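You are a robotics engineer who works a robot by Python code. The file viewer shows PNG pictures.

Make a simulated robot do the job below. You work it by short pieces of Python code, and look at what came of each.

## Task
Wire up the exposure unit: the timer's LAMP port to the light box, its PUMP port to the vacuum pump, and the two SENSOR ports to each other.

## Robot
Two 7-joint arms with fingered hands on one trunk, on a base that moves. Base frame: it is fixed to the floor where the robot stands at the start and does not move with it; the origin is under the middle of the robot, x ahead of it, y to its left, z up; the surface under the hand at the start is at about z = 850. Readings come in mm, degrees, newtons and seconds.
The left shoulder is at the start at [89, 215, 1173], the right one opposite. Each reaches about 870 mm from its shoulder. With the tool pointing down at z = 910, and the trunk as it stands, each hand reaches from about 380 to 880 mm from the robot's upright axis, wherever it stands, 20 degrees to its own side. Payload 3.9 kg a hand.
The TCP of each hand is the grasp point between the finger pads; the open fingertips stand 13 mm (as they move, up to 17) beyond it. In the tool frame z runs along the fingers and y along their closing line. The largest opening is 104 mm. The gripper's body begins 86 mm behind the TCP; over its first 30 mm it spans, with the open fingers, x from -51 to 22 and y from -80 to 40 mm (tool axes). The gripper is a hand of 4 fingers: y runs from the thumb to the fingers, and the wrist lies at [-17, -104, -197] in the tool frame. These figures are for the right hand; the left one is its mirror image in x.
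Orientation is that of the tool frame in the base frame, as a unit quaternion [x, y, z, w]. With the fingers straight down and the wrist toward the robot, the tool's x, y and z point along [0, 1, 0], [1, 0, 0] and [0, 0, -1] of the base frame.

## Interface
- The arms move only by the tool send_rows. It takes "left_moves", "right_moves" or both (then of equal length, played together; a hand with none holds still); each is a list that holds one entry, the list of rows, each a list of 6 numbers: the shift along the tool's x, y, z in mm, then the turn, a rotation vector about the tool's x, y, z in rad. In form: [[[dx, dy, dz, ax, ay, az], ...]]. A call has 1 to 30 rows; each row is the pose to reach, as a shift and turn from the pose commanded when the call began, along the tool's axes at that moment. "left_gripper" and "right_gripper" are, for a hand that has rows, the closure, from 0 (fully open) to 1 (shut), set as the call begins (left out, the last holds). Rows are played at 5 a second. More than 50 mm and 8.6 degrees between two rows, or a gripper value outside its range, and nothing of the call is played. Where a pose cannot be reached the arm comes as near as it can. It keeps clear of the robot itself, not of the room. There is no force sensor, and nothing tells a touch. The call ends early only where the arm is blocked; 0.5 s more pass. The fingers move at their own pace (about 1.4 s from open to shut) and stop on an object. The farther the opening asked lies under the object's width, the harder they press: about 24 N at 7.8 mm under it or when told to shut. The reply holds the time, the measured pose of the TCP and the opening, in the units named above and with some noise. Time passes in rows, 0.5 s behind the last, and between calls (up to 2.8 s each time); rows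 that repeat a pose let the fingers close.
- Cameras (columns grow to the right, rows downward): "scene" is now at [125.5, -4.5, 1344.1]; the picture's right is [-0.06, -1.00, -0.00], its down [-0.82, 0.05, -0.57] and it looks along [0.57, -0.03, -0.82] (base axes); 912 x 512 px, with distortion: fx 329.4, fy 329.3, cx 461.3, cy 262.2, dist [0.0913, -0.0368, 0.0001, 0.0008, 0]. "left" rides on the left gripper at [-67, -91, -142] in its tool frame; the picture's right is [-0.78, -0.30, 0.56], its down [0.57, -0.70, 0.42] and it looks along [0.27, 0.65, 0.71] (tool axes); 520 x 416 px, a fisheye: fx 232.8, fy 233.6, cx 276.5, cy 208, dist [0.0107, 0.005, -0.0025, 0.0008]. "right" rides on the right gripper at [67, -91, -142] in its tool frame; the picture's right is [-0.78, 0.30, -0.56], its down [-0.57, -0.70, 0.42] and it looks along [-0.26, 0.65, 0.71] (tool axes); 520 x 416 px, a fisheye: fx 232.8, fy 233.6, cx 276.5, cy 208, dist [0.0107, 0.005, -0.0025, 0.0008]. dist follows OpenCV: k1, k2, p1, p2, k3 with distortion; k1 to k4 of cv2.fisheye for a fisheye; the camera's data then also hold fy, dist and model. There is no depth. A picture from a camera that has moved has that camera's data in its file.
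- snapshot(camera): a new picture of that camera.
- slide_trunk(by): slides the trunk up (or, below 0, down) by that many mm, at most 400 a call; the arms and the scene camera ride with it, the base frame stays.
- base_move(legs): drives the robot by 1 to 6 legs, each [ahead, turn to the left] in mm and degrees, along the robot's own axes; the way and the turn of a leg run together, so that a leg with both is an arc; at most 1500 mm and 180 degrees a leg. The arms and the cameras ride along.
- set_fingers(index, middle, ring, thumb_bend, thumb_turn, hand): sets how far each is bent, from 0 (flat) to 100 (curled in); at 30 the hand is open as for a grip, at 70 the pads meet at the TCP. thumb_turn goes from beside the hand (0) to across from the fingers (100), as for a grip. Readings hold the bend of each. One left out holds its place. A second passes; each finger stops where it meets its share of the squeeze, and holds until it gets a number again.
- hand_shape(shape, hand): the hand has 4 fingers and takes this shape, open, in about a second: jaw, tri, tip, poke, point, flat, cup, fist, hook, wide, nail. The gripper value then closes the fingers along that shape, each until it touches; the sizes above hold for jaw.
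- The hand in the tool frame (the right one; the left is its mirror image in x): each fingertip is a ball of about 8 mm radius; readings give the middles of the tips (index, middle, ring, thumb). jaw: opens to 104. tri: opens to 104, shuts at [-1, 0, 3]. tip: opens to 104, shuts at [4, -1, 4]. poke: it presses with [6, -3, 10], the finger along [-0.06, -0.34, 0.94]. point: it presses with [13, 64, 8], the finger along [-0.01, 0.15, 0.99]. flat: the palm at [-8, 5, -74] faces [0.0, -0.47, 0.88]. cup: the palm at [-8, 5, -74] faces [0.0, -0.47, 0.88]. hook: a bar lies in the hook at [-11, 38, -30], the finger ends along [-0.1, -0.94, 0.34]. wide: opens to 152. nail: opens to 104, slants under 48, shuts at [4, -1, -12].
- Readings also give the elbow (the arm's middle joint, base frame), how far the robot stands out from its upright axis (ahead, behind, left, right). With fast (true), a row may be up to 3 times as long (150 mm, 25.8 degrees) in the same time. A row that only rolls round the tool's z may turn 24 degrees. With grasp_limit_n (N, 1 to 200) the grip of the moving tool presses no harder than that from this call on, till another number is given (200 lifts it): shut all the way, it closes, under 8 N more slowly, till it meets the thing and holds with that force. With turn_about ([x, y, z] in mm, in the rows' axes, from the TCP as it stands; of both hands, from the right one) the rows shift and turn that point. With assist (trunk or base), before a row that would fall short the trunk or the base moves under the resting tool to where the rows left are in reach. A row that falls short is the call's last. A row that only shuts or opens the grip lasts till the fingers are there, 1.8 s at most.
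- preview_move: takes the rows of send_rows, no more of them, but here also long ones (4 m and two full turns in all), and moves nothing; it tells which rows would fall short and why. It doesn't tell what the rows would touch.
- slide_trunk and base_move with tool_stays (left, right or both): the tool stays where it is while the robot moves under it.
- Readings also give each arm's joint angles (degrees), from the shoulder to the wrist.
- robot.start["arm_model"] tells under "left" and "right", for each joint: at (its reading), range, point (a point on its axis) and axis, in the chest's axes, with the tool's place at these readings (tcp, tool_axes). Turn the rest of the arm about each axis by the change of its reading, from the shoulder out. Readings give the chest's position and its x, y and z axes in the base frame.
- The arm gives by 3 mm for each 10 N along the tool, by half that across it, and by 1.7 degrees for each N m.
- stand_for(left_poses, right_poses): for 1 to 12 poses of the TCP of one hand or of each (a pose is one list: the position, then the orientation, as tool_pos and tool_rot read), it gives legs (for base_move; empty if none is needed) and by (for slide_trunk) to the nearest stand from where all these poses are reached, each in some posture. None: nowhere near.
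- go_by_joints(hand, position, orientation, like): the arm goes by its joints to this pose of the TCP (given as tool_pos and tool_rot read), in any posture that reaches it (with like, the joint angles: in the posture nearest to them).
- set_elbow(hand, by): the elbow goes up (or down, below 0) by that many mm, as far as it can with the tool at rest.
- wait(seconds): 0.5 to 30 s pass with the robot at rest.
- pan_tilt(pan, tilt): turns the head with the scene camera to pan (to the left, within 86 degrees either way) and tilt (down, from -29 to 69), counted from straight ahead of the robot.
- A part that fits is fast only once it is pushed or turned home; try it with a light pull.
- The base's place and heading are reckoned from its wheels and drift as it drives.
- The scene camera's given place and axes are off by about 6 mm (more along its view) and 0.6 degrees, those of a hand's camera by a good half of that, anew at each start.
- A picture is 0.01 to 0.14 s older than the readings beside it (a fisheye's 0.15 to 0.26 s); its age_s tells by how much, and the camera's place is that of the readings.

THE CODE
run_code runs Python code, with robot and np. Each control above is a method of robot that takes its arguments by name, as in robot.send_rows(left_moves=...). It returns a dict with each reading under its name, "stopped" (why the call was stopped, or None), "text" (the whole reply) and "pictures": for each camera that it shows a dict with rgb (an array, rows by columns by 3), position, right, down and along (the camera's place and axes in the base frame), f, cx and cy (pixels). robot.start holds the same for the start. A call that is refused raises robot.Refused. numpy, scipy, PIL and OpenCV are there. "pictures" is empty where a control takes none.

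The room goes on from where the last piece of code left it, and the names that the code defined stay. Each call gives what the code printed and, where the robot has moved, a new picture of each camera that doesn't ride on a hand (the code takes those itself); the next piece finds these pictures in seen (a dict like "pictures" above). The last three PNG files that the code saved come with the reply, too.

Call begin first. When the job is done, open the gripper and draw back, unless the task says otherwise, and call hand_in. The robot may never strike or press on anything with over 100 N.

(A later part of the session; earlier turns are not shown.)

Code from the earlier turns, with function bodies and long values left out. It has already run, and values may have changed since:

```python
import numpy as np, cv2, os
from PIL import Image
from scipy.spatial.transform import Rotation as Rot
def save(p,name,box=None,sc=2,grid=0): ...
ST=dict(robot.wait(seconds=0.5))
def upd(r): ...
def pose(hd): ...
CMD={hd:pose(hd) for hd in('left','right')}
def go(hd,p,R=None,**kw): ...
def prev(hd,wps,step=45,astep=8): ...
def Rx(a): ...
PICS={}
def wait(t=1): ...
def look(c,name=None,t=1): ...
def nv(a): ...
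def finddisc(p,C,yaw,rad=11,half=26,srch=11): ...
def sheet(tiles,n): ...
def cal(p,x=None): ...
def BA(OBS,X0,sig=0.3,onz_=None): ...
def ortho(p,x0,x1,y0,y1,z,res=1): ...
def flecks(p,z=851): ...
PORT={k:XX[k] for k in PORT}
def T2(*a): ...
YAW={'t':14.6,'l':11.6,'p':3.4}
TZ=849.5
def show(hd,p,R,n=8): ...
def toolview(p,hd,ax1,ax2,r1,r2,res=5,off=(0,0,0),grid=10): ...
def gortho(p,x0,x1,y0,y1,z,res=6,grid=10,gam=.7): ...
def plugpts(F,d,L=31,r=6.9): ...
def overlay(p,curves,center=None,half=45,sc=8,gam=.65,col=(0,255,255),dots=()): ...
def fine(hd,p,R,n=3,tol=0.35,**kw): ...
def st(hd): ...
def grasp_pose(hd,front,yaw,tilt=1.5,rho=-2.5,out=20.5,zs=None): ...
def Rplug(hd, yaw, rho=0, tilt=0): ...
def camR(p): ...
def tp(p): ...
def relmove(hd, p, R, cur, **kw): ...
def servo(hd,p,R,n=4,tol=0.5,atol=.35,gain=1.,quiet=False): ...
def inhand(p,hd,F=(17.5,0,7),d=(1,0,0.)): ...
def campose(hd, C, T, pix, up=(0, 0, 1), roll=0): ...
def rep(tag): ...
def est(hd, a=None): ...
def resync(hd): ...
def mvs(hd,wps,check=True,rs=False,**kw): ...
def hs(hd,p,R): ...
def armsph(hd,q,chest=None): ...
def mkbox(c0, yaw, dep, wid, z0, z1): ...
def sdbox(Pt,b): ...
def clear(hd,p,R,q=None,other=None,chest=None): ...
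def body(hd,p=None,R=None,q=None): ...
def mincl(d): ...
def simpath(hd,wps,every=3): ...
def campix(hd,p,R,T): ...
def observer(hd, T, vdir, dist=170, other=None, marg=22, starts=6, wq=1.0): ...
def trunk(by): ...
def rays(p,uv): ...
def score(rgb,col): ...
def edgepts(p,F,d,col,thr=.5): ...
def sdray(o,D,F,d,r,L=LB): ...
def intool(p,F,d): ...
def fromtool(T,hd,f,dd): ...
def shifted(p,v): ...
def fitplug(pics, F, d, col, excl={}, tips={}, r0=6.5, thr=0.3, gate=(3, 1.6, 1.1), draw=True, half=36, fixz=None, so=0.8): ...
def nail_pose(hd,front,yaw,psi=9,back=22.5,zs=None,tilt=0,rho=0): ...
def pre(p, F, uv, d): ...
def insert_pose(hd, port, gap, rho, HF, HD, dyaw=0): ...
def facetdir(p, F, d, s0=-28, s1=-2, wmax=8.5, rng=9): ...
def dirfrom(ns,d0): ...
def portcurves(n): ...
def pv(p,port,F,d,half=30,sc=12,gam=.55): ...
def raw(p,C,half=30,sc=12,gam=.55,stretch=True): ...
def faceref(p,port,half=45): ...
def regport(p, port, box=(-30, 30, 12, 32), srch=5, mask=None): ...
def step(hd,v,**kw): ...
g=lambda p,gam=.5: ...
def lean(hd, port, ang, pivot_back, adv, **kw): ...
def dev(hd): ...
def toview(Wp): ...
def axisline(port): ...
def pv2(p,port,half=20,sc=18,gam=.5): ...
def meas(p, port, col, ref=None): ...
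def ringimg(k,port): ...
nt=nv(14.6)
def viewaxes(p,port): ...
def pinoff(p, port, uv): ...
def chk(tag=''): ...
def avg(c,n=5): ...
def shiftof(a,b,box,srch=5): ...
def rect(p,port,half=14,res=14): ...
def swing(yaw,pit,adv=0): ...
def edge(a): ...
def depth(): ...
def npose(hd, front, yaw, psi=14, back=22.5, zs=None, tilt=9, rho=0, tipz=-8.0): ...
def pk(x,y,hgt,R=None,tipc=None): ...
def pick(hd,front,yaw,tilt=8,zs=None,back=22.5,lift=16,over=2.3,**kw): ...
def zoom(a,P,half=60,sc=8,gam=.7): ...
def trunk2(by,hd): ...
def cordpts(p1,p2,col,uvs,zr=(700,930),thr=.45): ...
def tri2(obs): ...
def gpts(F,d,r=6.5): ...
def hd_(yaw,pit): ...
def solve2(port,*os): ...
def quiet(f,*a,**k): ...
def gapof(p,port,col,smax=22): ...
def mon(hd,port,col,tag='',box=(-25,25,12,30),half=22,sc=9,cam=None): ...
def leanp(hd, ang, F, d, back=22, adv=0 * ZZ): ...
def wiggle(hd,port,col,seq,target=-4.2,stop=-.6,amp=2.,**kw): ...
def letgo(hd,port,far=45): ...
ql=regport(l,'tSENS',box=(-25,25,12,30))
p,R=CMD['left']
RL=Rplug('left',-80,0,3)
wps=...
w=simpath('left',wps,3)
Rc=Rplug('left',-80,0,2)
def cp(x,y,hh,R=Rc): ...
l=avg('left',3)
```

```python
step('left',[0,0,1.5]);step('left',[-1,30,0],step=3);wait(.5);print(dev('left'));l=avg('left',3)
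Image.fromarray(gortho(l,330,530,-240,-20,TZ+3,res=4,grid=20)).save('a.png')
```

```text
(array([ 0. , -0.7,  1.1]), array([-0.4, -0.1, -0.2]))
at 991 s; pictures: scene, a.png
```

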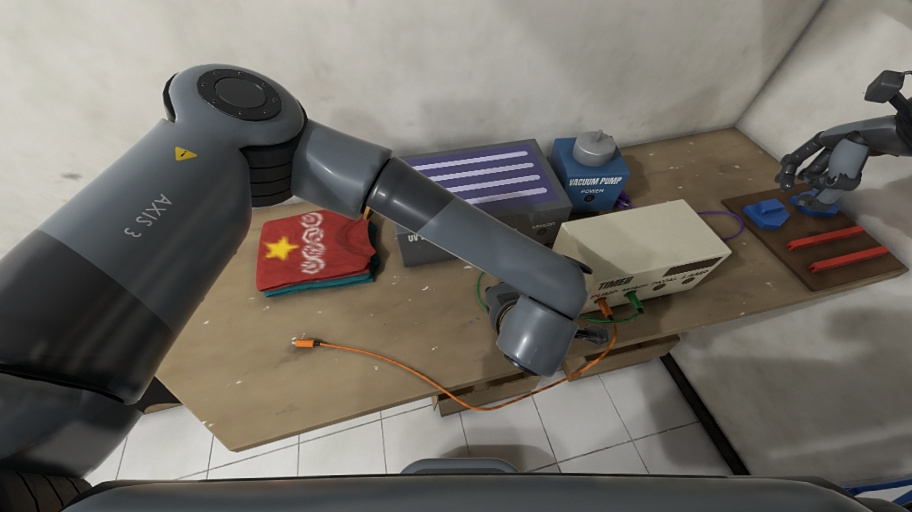

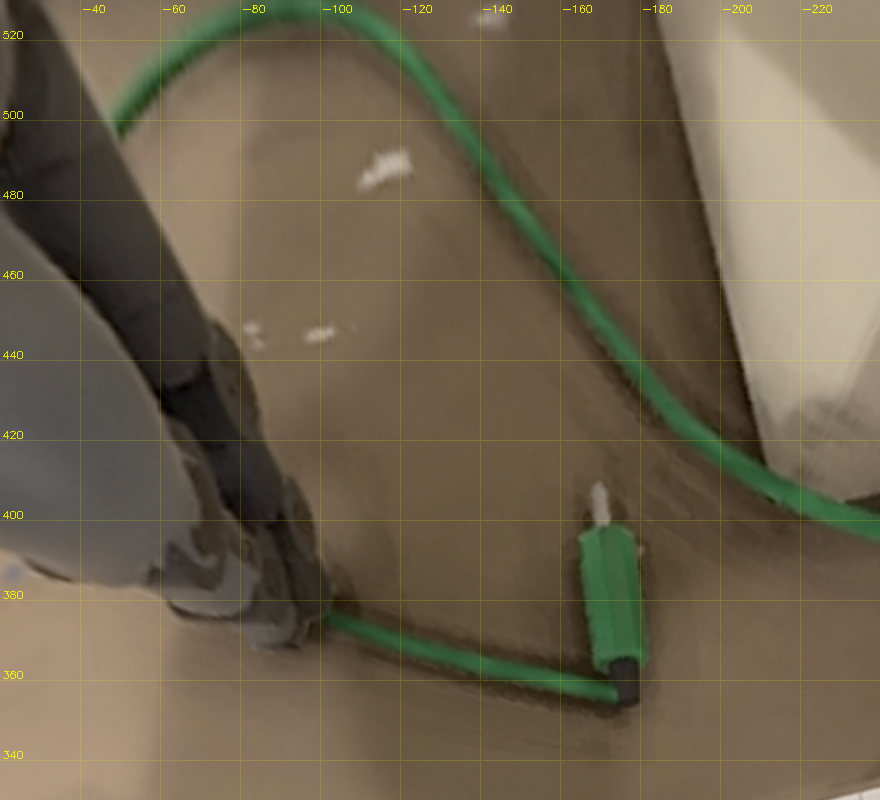

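```python
T_=[]
for v in([25,50,-.3],[25,45,-.3]):
    step('left',v,step=5);wait(.5);print(pose('left')[0],dev('left')[0]);l=avg('left',2)
    T_.append(gortho(l,290,560,-240,100,TZ+3,res=2.4,grid=20))
Image.fromarray(np.hstack(T_)).save('a.png')
```

```text
[404.1 -41.6 863.5] [ 0.5 -0.6  1.9]
[426.9   1.  862.9] [-0.8 -2.6  2.2]
at 997 s; pictures: scene, a.png
```

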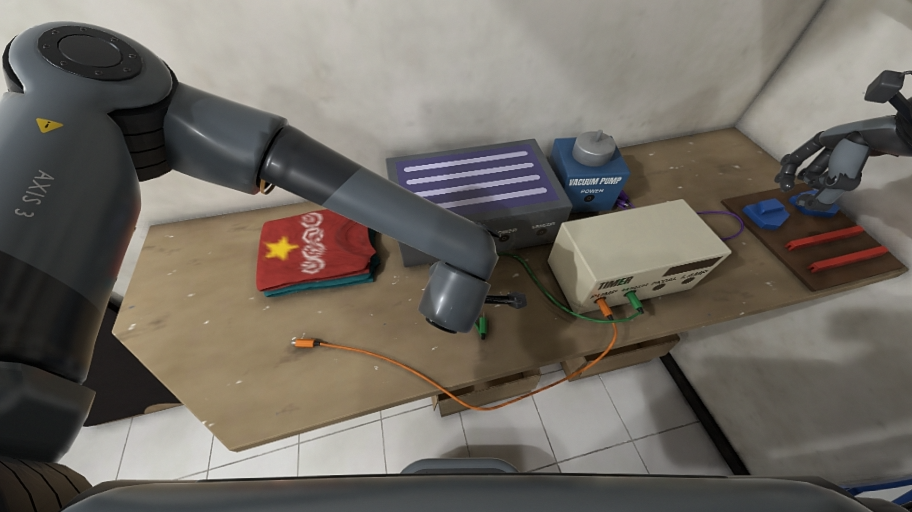

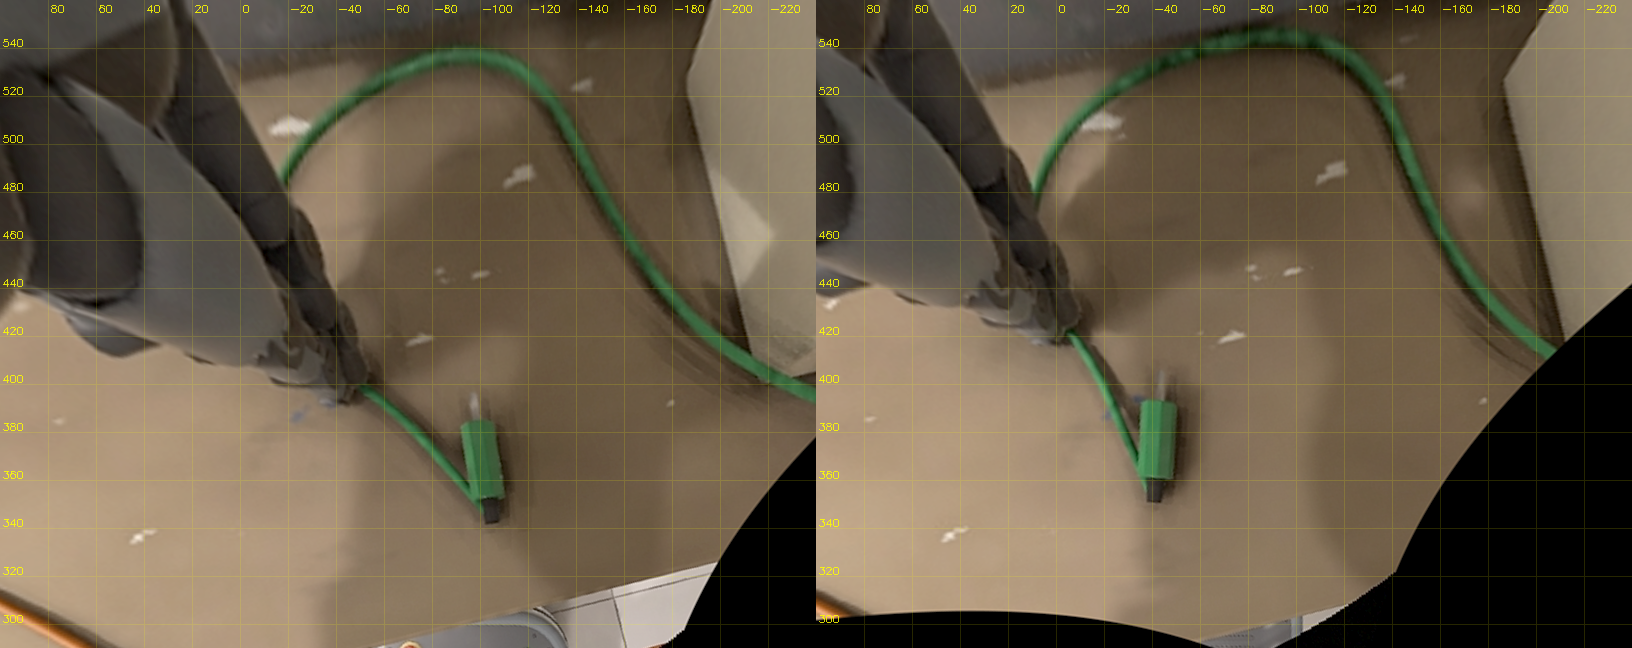

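```python
step('left',[0,2,3],step=.6);step('left',[0,0,8],step=2);wait(1);l=avg('left',2);T_=[gortho(l,290,560,-240,100,TZ+3,res=2.4,grid=20)]
go('left',CMD['left'][0],hold=3,grip=0.82,verbose=False)
mvs('left',[(CMD['left'][0]+[0,30,45],None)],step=10);wait(1);l=avg('left',3);PICS['x2']=l;T_.append(gortho(l,290,560,-240,100,TZ+3,res=2.4,grid=20))
Image.fromarray(np.hstack(T_)).save('a.png');save(l,'b.png')
```

```text
left at [427.4  37.4 917. ] err [0.1 1.2 0.2] 0.23 w 19.3 q [  99.8   47.1 -104.3  123.9 -127.5   72.3  -60.4] el [350.9, 317.6, 1315.7]
at 1008 s; pictures: scene, a.png, b.png
```

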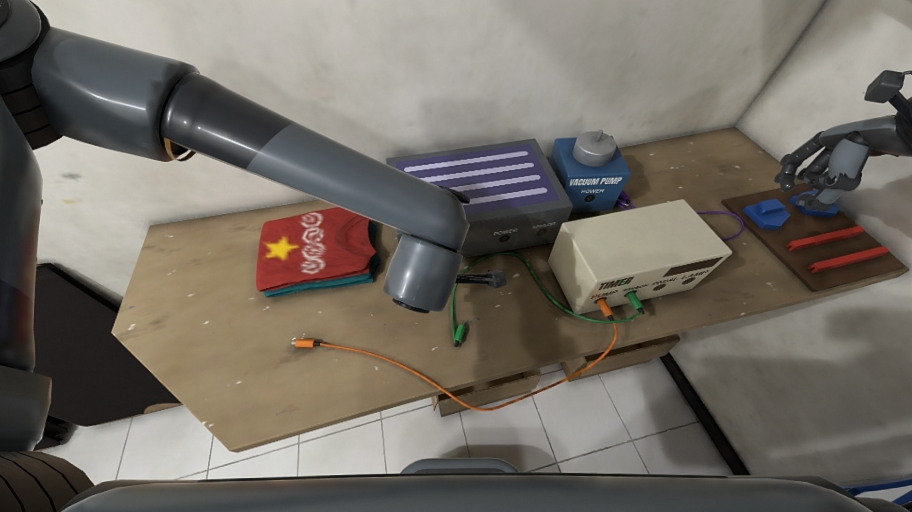

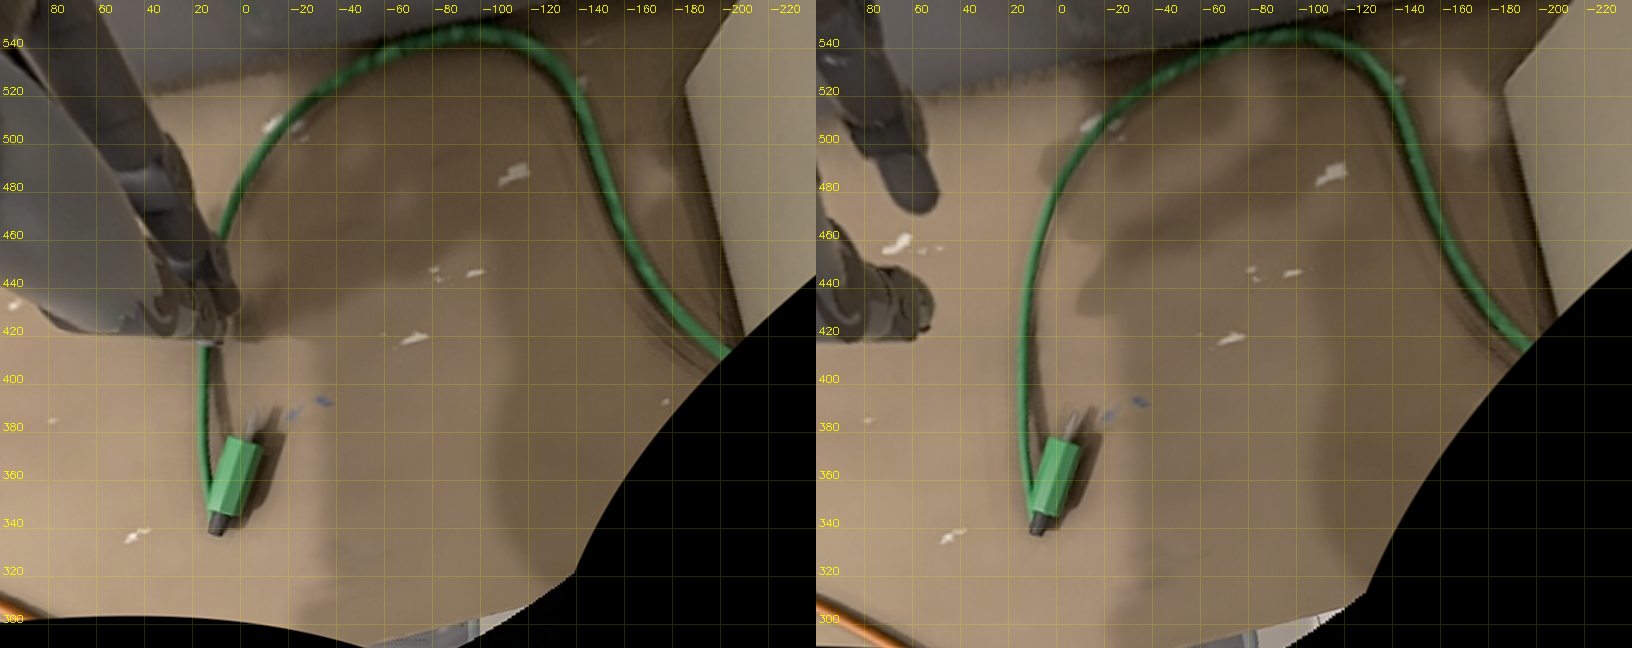

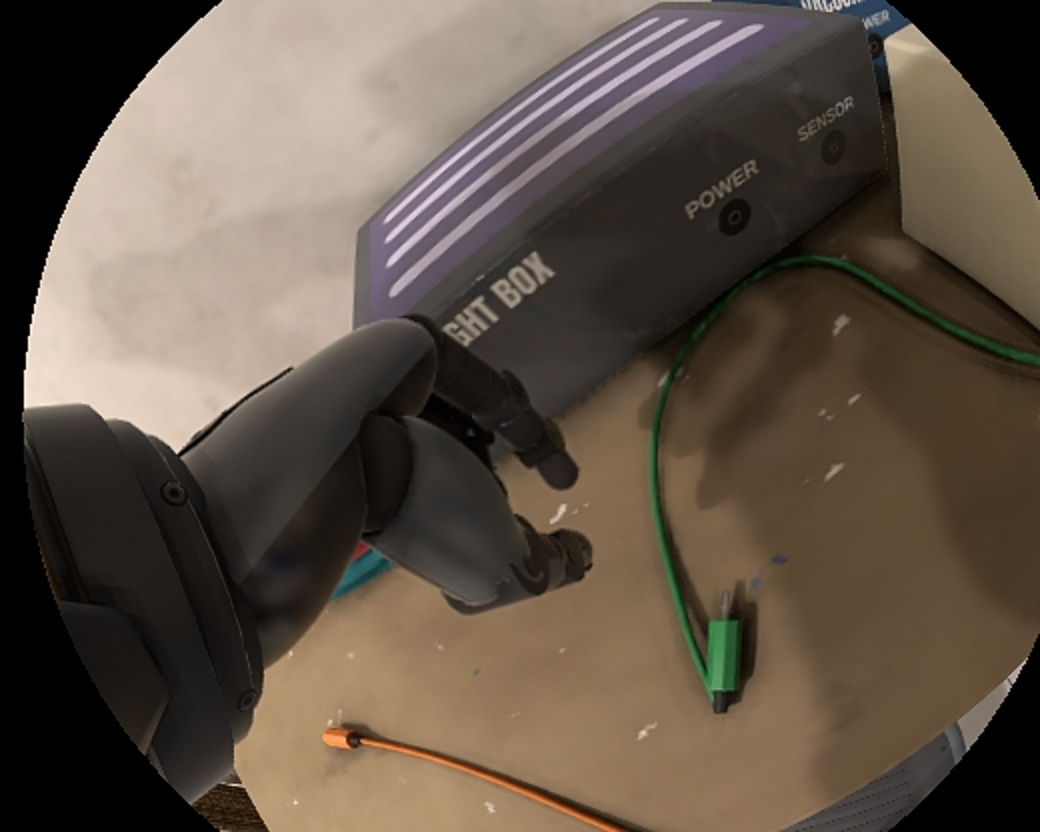

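```python
go('left',CMD['left'][0],hold=6,grip=0.42,verbose=False);wait(1);st('left');resync('left')
tip=np.mean([np.array(upd(robot.wait(seconds=.5))['left_fingertips'][0]) for i in range(2)],0);Rk=Rplug('left',-80,0,4)
p,R=pk(391,4,3);print(p,p+R@np.array(ST['left_fingertips'][3]))
mvs('left',[pk(391,4,40),pk(391,4,14)],step=12);resync('left')
mvs('left',[pk(391,4,2.5)],step=4);print(dev('left')[0])
mvs('left',[pk(378,-1,2.5),pk(369,-10,2.5),pk(358,-19,2.5)],step=3);print(dev('left')[0])
p,R=CMD['left'];mvs('left',[(p+[4,3,5],None),(p+[4,3,40],None),(p+[45,50,55],None)],step=10)
upd(robot.hand_shape(shape='nail',hand='left'));wait(1);go('left',CMD['left'][0],hold=7,grip=0.77,verbose=False);wait(1);st('left')
l=avg('left');PICS['x3']=l;Image.fromarray(gortho(l,290,420,-70,60,TZ+6,res=7,grid=10)).save('a.png')
```

```text
left [427.8  37.  916.8] w 58.2 [[-10.8, 37.4, 3.7], [11.4, -3.9, -46.2], [30.2, -6.7, -54.5], [-0.4, -39.0, 3.5]] [47.0, 93.0, 95.0, 49.0, 100.0]
[352.3   8.4 863.4] [314.   1. 860.]
left at [351.9   7.8 873.5] err [-0.4 -0.6 -0.9] 0.4 w 58.2 q [  93.8   33.7 -104.6  127.1 -134.4   82.1  -44.5] el [376.7, 267.5, 1270.2]
left at [354.1   8.9 862.6] err [ 1.8  0.5 -0.3] 0.44 w 58.2 q [  92.9   33.  -106.1  126.5 -136.7   81.7  -44. ] el [376.3, 265.7, 1261.8]
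[ 1.2  1.2 -0.5]
left at [319.6 -13.1 862.2] err [ 0.3  1.5 -0.7] 0.44 w 61.1 q [  91.4   26.  -103.8  126.3 -135.5   87.6  -40.1] el [383.7, 229.0, 1245.7]
[ 0.2  2.2 -0.7]
left at [364.1  37.1 918.2] err [-0.2  1.7  0.3] 0.31 w 61.1 q [  98.8   45.6 -103.2  134.1 -130.8   79.3  -50.1] el [355.4, 313.6, 1307.1]
left [364.6  35.6 916.7] w 23.2 [[-9.4, 19.1, -11.1], [10.7, -2.5, -46.0], [30.2, -6.7, -54.5], [-0.9, -20.3, -13.4]] [71.0, 93.0, 95.0, 50.0, 100.0]
at 1030 s; pictures: scene, a.png
```

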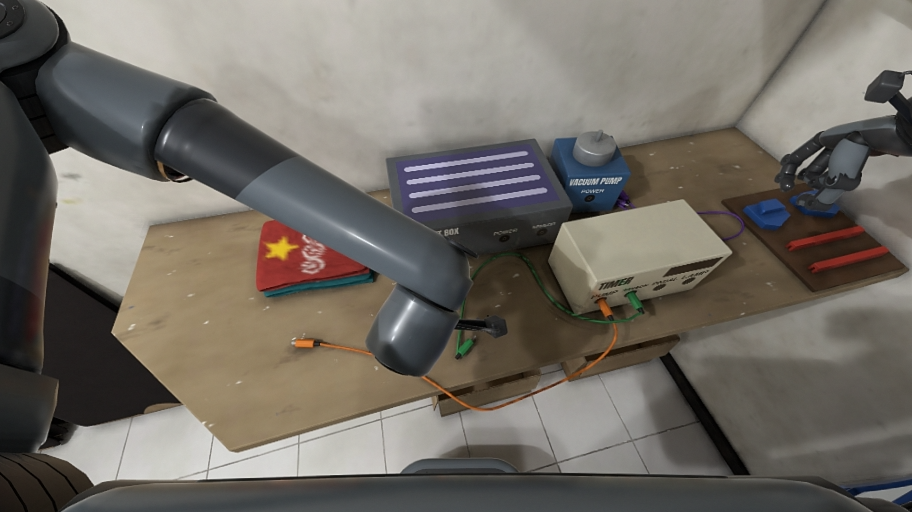

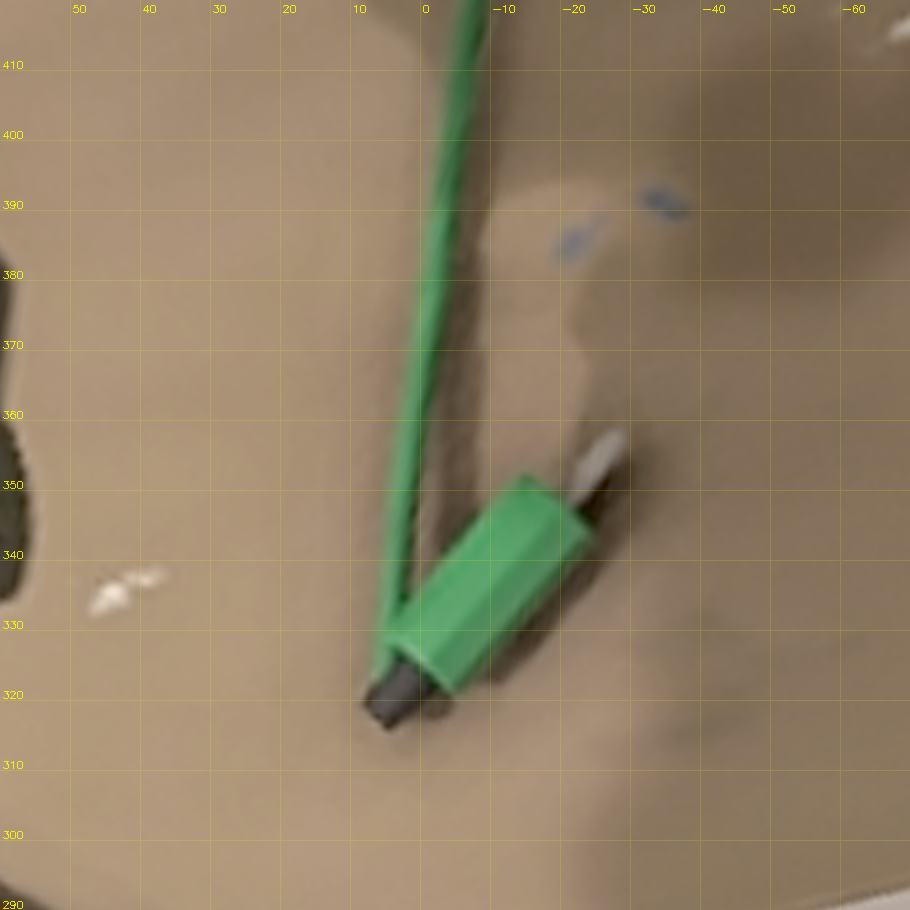

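```python
upd(robot.hand_shape(shape='tip',hand='left'));wait(1);go('left',CMD['left'][0],hold=6,grip=0.42,verbose=False);wait(1);resync('left')
tip=np.mean([np.array(upd(robot.wait(seconds=.5))['left_fingertips'][0]) for i in range(2)],0)
arc=lambda a,r=44:(319+r*np.cos(np.radians(a)),6+r*np.sin(np.radians(a)))
mvs('left',[pk(364,-13,40),pk(364,-13,14)],step=12);resync('left')
mvs('left',[pk(364,-13,2.)],step=4)
mvs('left',[pk(*arc(a),2.) for a in(-35,-45,-55,-65,-75,-84)],step=3)
p,R=CMD['left'];mvs('left',[(p+[5,1,5],None),(p+[5,1,40],None),(p+[60,70,55],None)],step=10)
upd(robot.hand_shape(shape='nail',hand='left'));wait(1);go('left',CMD['left'][0],hold=7,grip=0.77,verbose=False);wait(1);st('left')
l=avg('left');PICS['x4']=l;Image.fromarray(gortho(l,260,390,-70,60,TZ+6,res=7,grid=10)).save('a.png')
```

```text
left at [327.2 -10.8 876.7] err [ 1.1 -0.9  0.7] 0.37 w 64.7 q [  93.2   28.7 -102.4  127.5 -133.1   86.5  -41.9] el [379.7, 241.2, 1259.8]
left at [325.5  -9.3 863.1] err [-0.6  0.6 -0.9] 0.28 w 64.7 q [  91.5   27.9 -103.5  126.9 -135.3   87.   -40.8] el [378.3, 242.8, 1244.0]
left hand would fall short: row 6 (row 6: the arm would meet the robot's body; short by 4.0 mm and 0.0 degrees; the last pose is in reach with the trunk moved by 50.0 mm; with assist the robot looks for a place from which the rows are in reach)
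left fingertips at the last pose, as now bent (base frame): [[324.0, -38.0, 860.0], [279.0, -21.0, 909.0], [273.0, -2.0, 916.0], [247.0, -41.0, 861.0]]
Traceback (most recent call last):
  File "code160", line 6, in <module>
    mvs('left',[pk(*arc(a),2.) for a in(-35,-45,-55,-65,-75,-84)],step=3)
    ~~~^^^^^^^^^^^^^^^^^^^^^^^^^^^^^^^^^^^^^^^^^^^^^^^^^^^^^^^^^^^^^^^^^^
  File "code45", line 13, in mvs
    if not t.startswith('every row is in reach'): print(t);raise RuntimeError('preview')
                                                           ^^^^^^^^^^^^^^^^^^^^^^^^^^^^^
RuntimeError: preview
at 1041 s; pictures: scene
```

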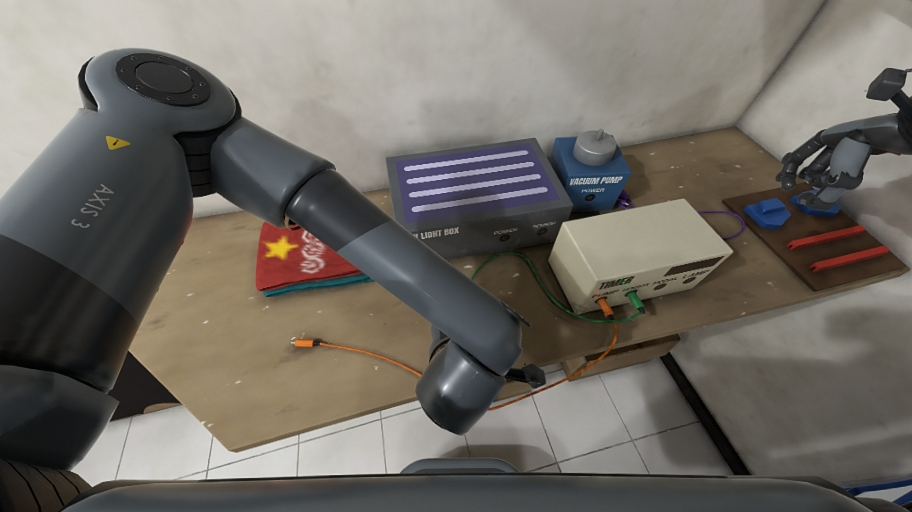

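```python
mvs('left',[pk(*arc(a),2.,R=Rplug('left',yw,0,4)) for a,yw in((-35,-74),(-45,-68),(-55,-62),(-65,-56),(-75,-50),(-84,-48))],step=3,astep=2)
p,R=CMD['left'];mvs('left',[(p+[5,1,5],None),(p+[5,1,40],None),(p+[60,70,55],Rplug('left',-70,0,4))],step=10)
upd(robot.hand_shape(shape='nail',hand='left'));wait(1);go('left',CMD['left'][0],hold=7,grip=0.77,verbose=False);wait(1);st('left')
l=avg('left');PICS['x4']=l;Image.fromarray(gortho(l,260,390,-70,60,TZ+6,res=7,grid=10)).save('a.png')
```

```text
left at [289.  -55.6 864.7] err [-0.8 -0.4  0.7] 0.25 w 64.8 q [  87.3    8.3  -97.8  108.3 -117.7  103.3  -15.8] el [370.8, 153.5, 1202.3]
left at [349.6  13.  918.1] err [-0.2 -1.8 -0.9] 0.38 w 64.8 q [ 103.9   33.4 -104.   128.6 -121.1   83.5  -35.5] el [366.1, 249.5, 1318.0]
left [349.6  13.6 917.8] w 23.2 [[-9.2, 19.3, -11.6], [11.2, -4.3, -46.2], [30.2, -6.7, -54.5], [-1.8, -20.5, -12.8]] [72.0, 93.0, 95.0, 50.0, 100.0]
at 1056 s; pictures: scene, a.png
```

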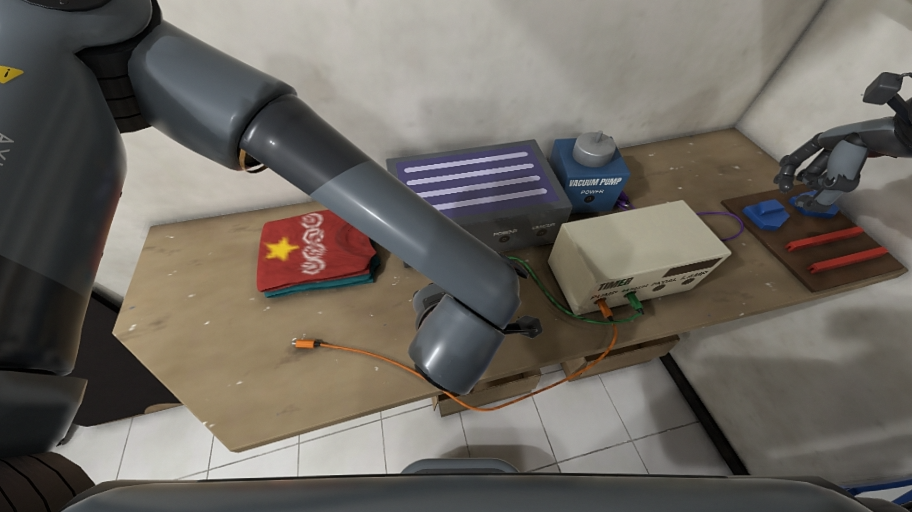

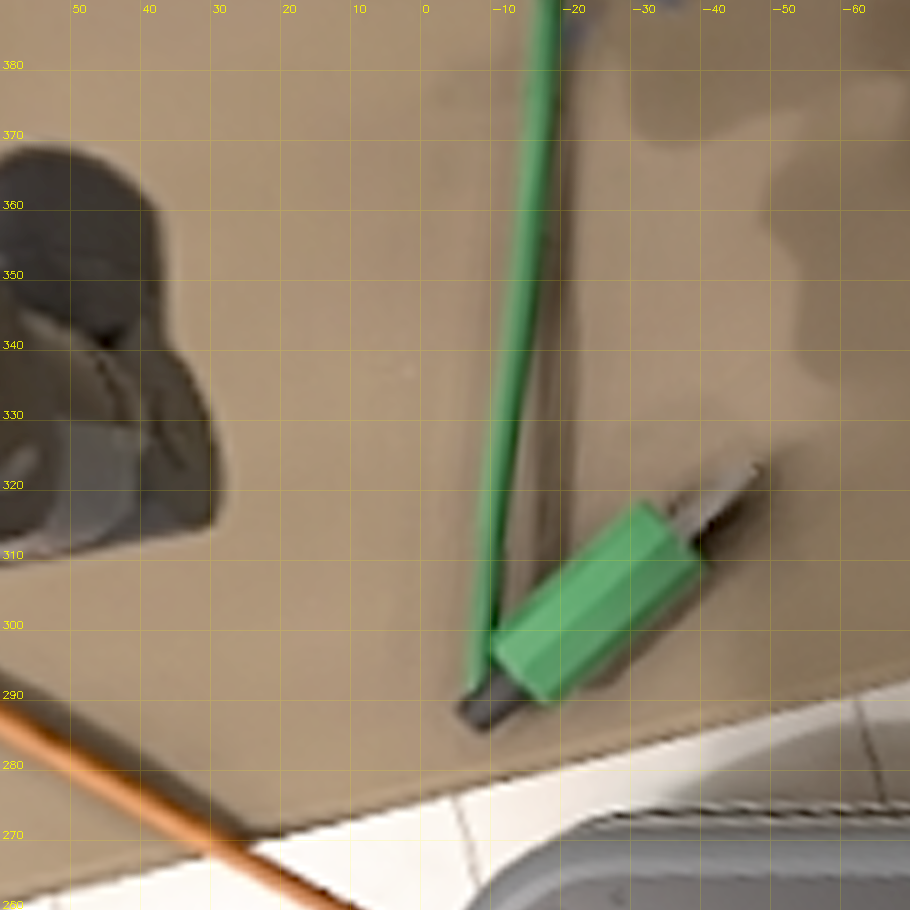

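```python
p,R=npose('left',[314,-35.5],-48,tilt=2,back=7);print(p);show('left',p,R,2)
resync('left');wps=[(p+[0,0,55],R),(p+[0,0,24],R)];prev('left',wps+[(p,R)])
mvs('left',wps,step=12);wait(1);l=avg('left');PICS['x5']=l;Image.fromarray(gortho(l,265,365,-70,30,TZ+6,res=9,grid=10)).save('a.png')
```

```text
[306.3 -27.5 847.4]
    [ 107.    4. -112.  103.  -93.   82.   -6.] el [ 356.  107. 1286.]
every row is in reach
left fingertips at the last pose, as now bent (base frame): [[325.0, -15.0, 860.0], [294.0, -22.0, 894.0], [277.0, -13.0, 901.0], [295.0, -43.0, 861.0]]
left at [306.7 -23.6 871.9] err [0.4 3.9 0.5] 0.48 w 23.2 q [  95.3   11.6 -102.3  106.5 -103.3   96.6   -7.9] el [376.7, 156.6, 1250.0]
at 1060 s; pictures: scene, a.png
```

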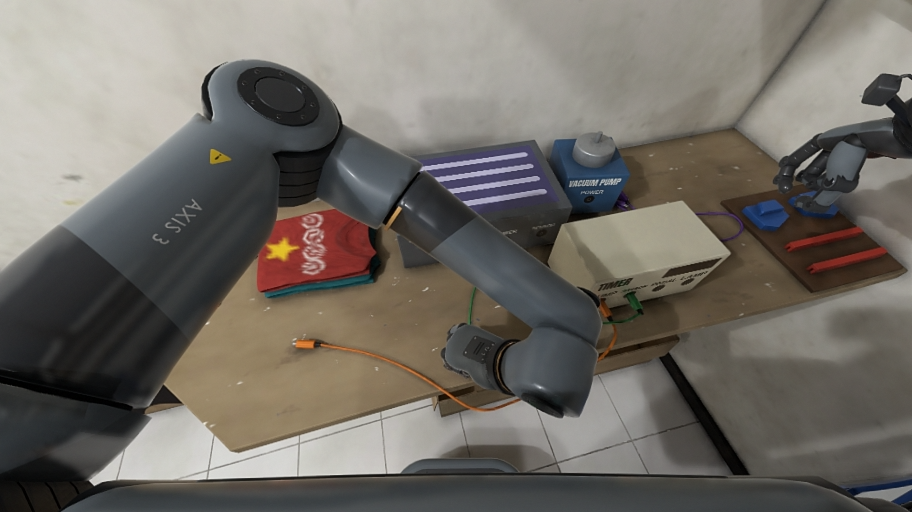

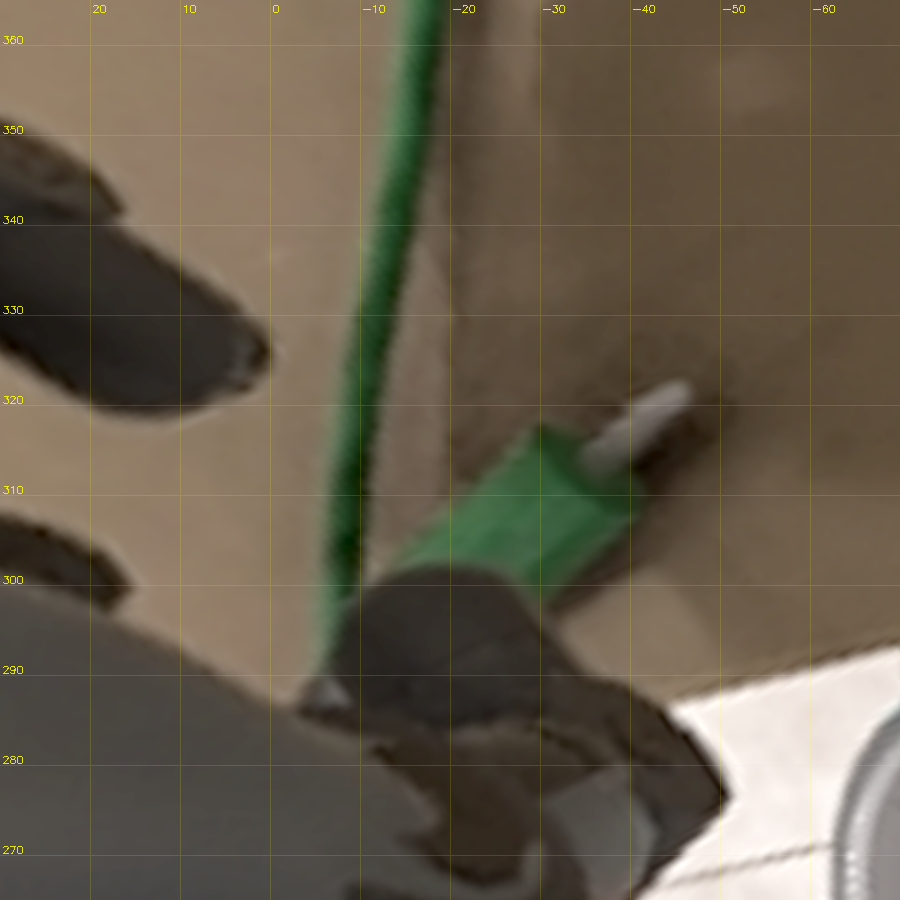

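```python
pick('left',[313.3,-34.7],-50,tilt=2,back=7,lift=8,over=2.)
go('left',CMD['left'][0],hold=2,grip=1.0,grasp_limit_n=10,verbose=False);wait(.6);st('left')
a=avg('left');Image.fromarray(zoom(a,pose('left')[0]+[0,0,8],half=55,sc=8)).save('a.png')
```

```text
hover err [-0.4 -2.2  1.8]
down [308.3 -27.2 847.6] [ 1.3 -2.3  2.9]
left [308.5 -28.  846.9] w 15.7 [[-8.4, 17.2, -13.9], [11.4, -2.2, -56.2], [29.6, -5.8, -63.2], [-1.2, -10.0, -13.7]] [73.0, 100.0, 100.0, 52.0, 100.0]
left [306.6 -27.5 851.6] w 14.1 [[-8.8, 16.0, -11.8], [11.4, -2.2, -56.2], [29.6, -5.8, -63.2], [-1.2, -10.0, -13.7]] [73.0, 100.0, 100.0, 52.0, 100.0]
left [306.7 -27.4 851.4] w 11.4 [[-9.5, 15.7, -11.8], [11.0, -1.8, -57.3], [30.0, -4.7, -64.5], [0.0, -9.3, -13.3]] [73.0, 100.0, 100.0, 54.0, 100.0]
at 1070 s; pictures: scene, a.png
```

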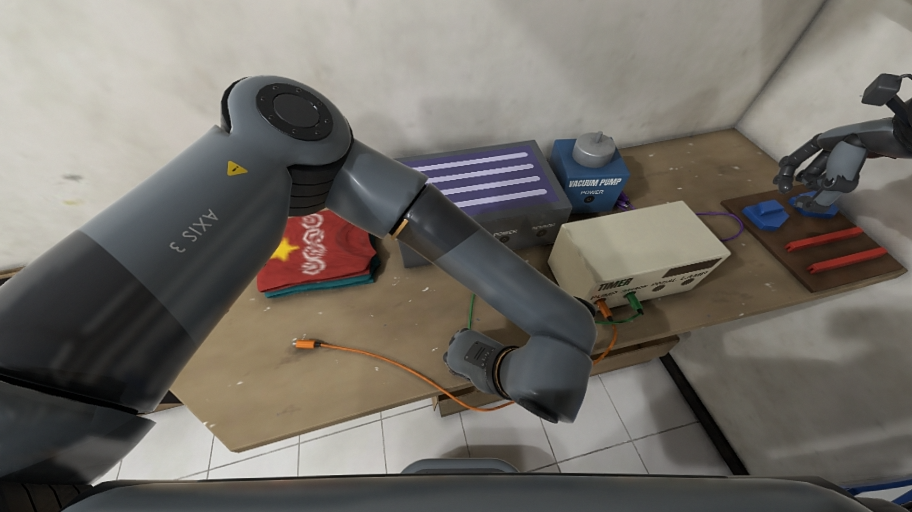

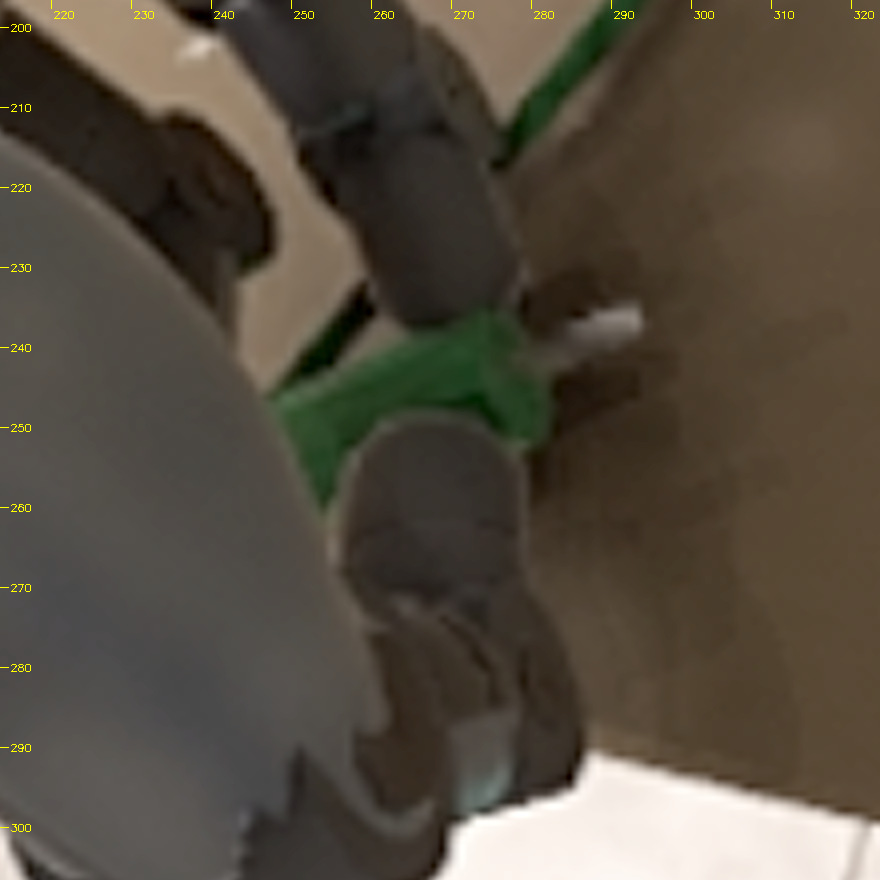

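```python
p1,R1=npose('left',[372,-45],-105,tilt=2,back=7)
p,R=CMD['left'];wps=[(p+[0,0,6],None),(np.r_[(p[:2]+p1[:2])/2+[10,5],859],Rot.from_matrix([R,R1]).mean().as_matrix()),(p1+[0,0,10],R1)]
mvs('left',wps,step=5,astep=3);wait(.6);a=avg('left',3);resync('left');st('left')
Image.fromarray(gortho(a,310,440,-100,30,TZ+14,res=7,grid=10)).save('a.png');save(a,'b.png')
```

```text
left at [374.1 -35.5 858.4] err [-0.4 -1.3  1. ] 0.17 w 11.4 q [ 106.1   22.2 -113.1  117.2 -130.1   66.   -46.7] el [370.2, 193.9, 1315.1]
left [374.3 -35.4 858.4] w 11.4 [[-9.5, 15.7, -11.8], [11.0, -1.8, -57.3], [30.0, -4.7, -64.5], [0.0, -9.3, -13.3]] [73.0, 100.0, 100.0, 54.0, 100.0]
at 1076 s; pictures: scene, a.png, b.png
```

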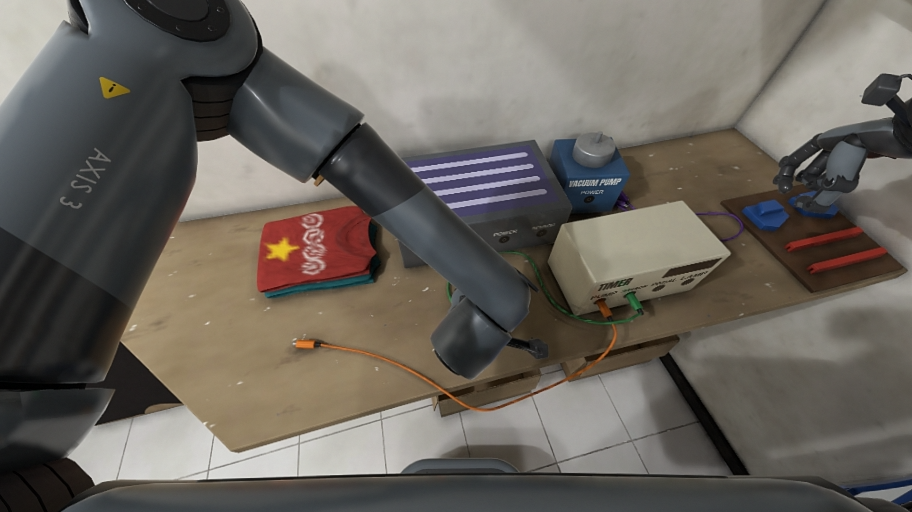

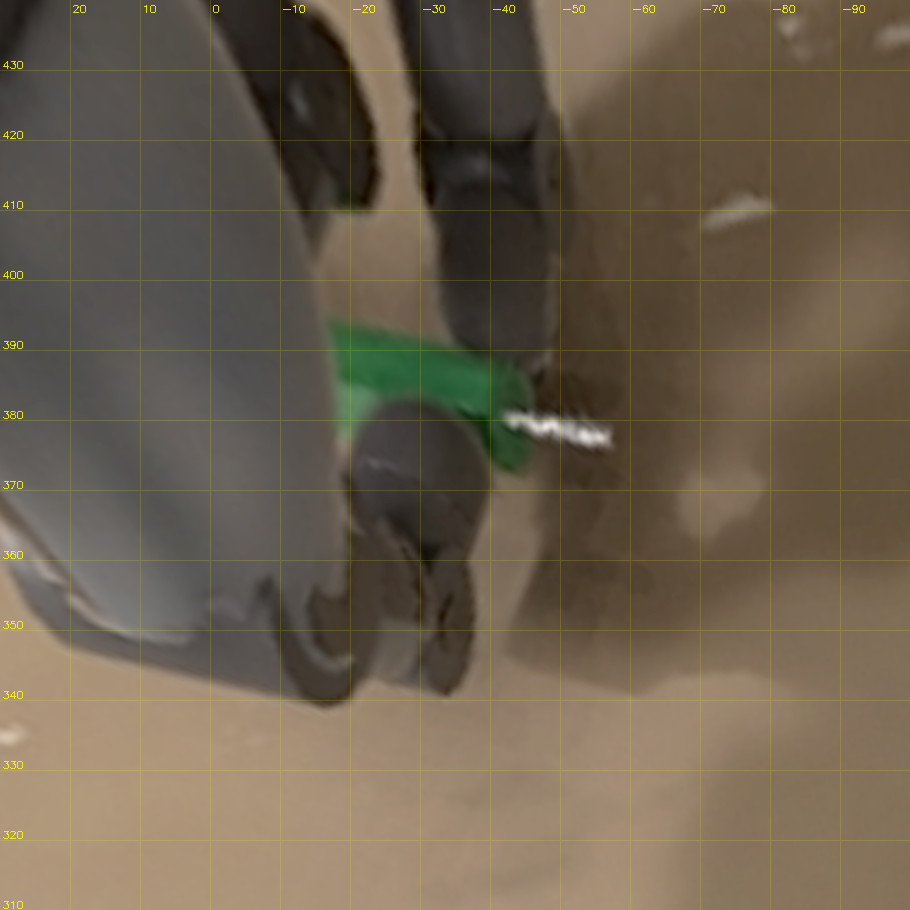

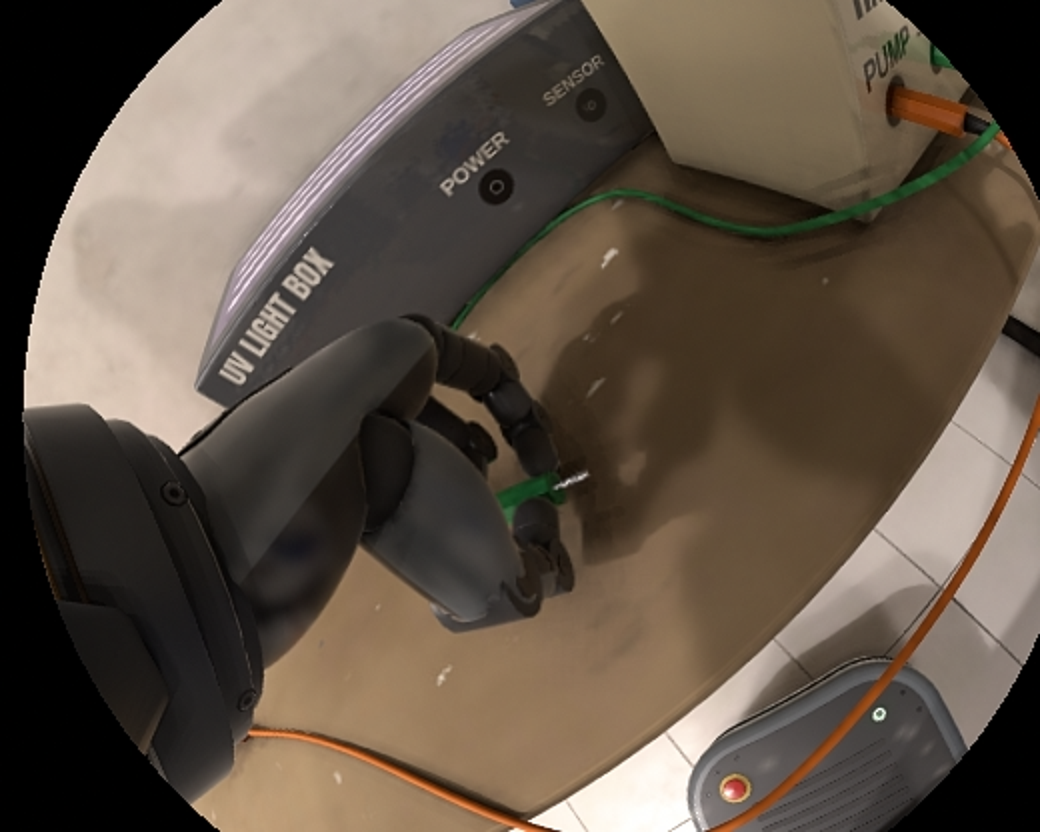

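```python
p,R=CMD['left'];go('left',np.r_[p[:2],847.8],step=2)
go('left',CMD['left'][0],hold=5,grip=0.79,verbose=False);wait(1);st('left');a=avg('left',3)
Image.fromarray(gortho(a,330,430,-80,20,TZ+6,res=9,grid=10)).save('a.png')
```

```text
left at [374.5 -36.1 847.8] err [ 0.  -0.9  0. ] 0.06 w 11.4 q [ 104.9   21.1 -113.8  116.  -131.3   65.8  -46.2] el [373.7, 187.4, 1304.4]
left [374.6 -36.1 847.6] w 22.2 [[-8.9, 18.2, -12.3], [11.0, -4.2, -45.5], [30.2, -6.8, -54.0], [-1.1, -19.0, -13.1]] [72.0, 93.0, 95.0, 50.0, 100.0]
at 1081 s; pictures: scene, a.png
```

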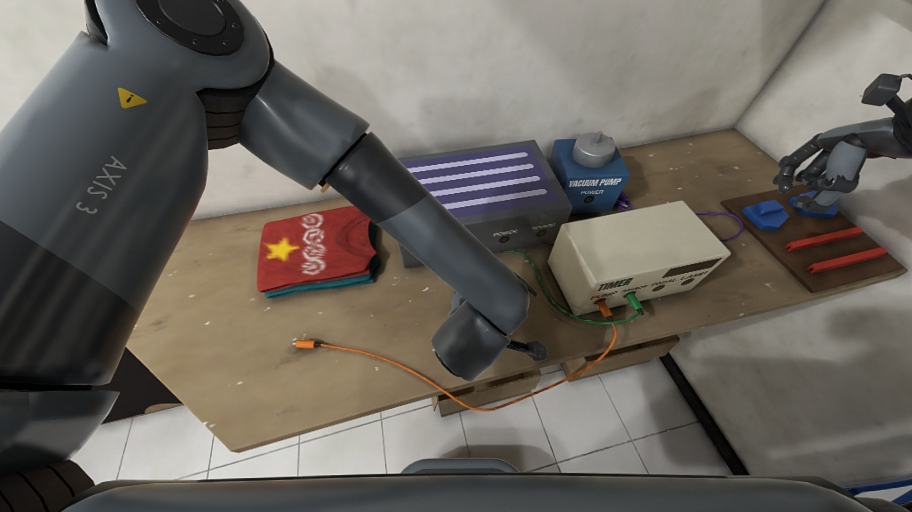

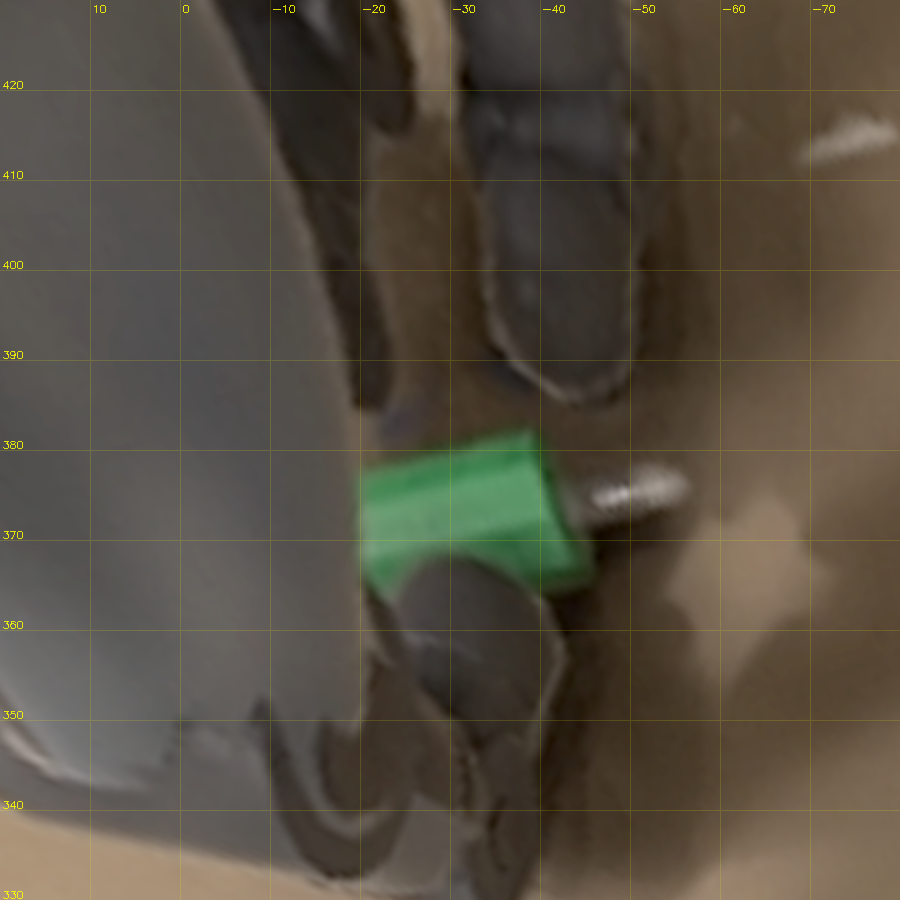

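```python
p,R=npose('left',[374.5,-42],-88,tilt=10,back=22.5)
go('left',CMD['left'][0]+[0,0,1.5],verbose=False);go('left',p+[0,0,1.8],R,step=2,astep=1.5);wait(1);a=avg('left',3)
Image.fromarray(gortho(a,330,430,-80,20,TZ+6,res=9,grid=10)).save('a.png');t,R_=est('left');print([t+R_@np.array(ST['left_fingertips'][i]) for i in(0,3)])
```

```text
left at [373.9 -18.  849.8] err [ 0.6 -1.4  1.1] 0.27 w 22.3 q [ 100.6   25.5 -112.5  118.5 -131.6   70.5  -31.8] el [377.9, 219.0, 1292.0]
[array([393.9, -18.9, 862.4]), array([355.9, -21.4, 863.4])]
at 1086 s; pictures: scene, a.png
```

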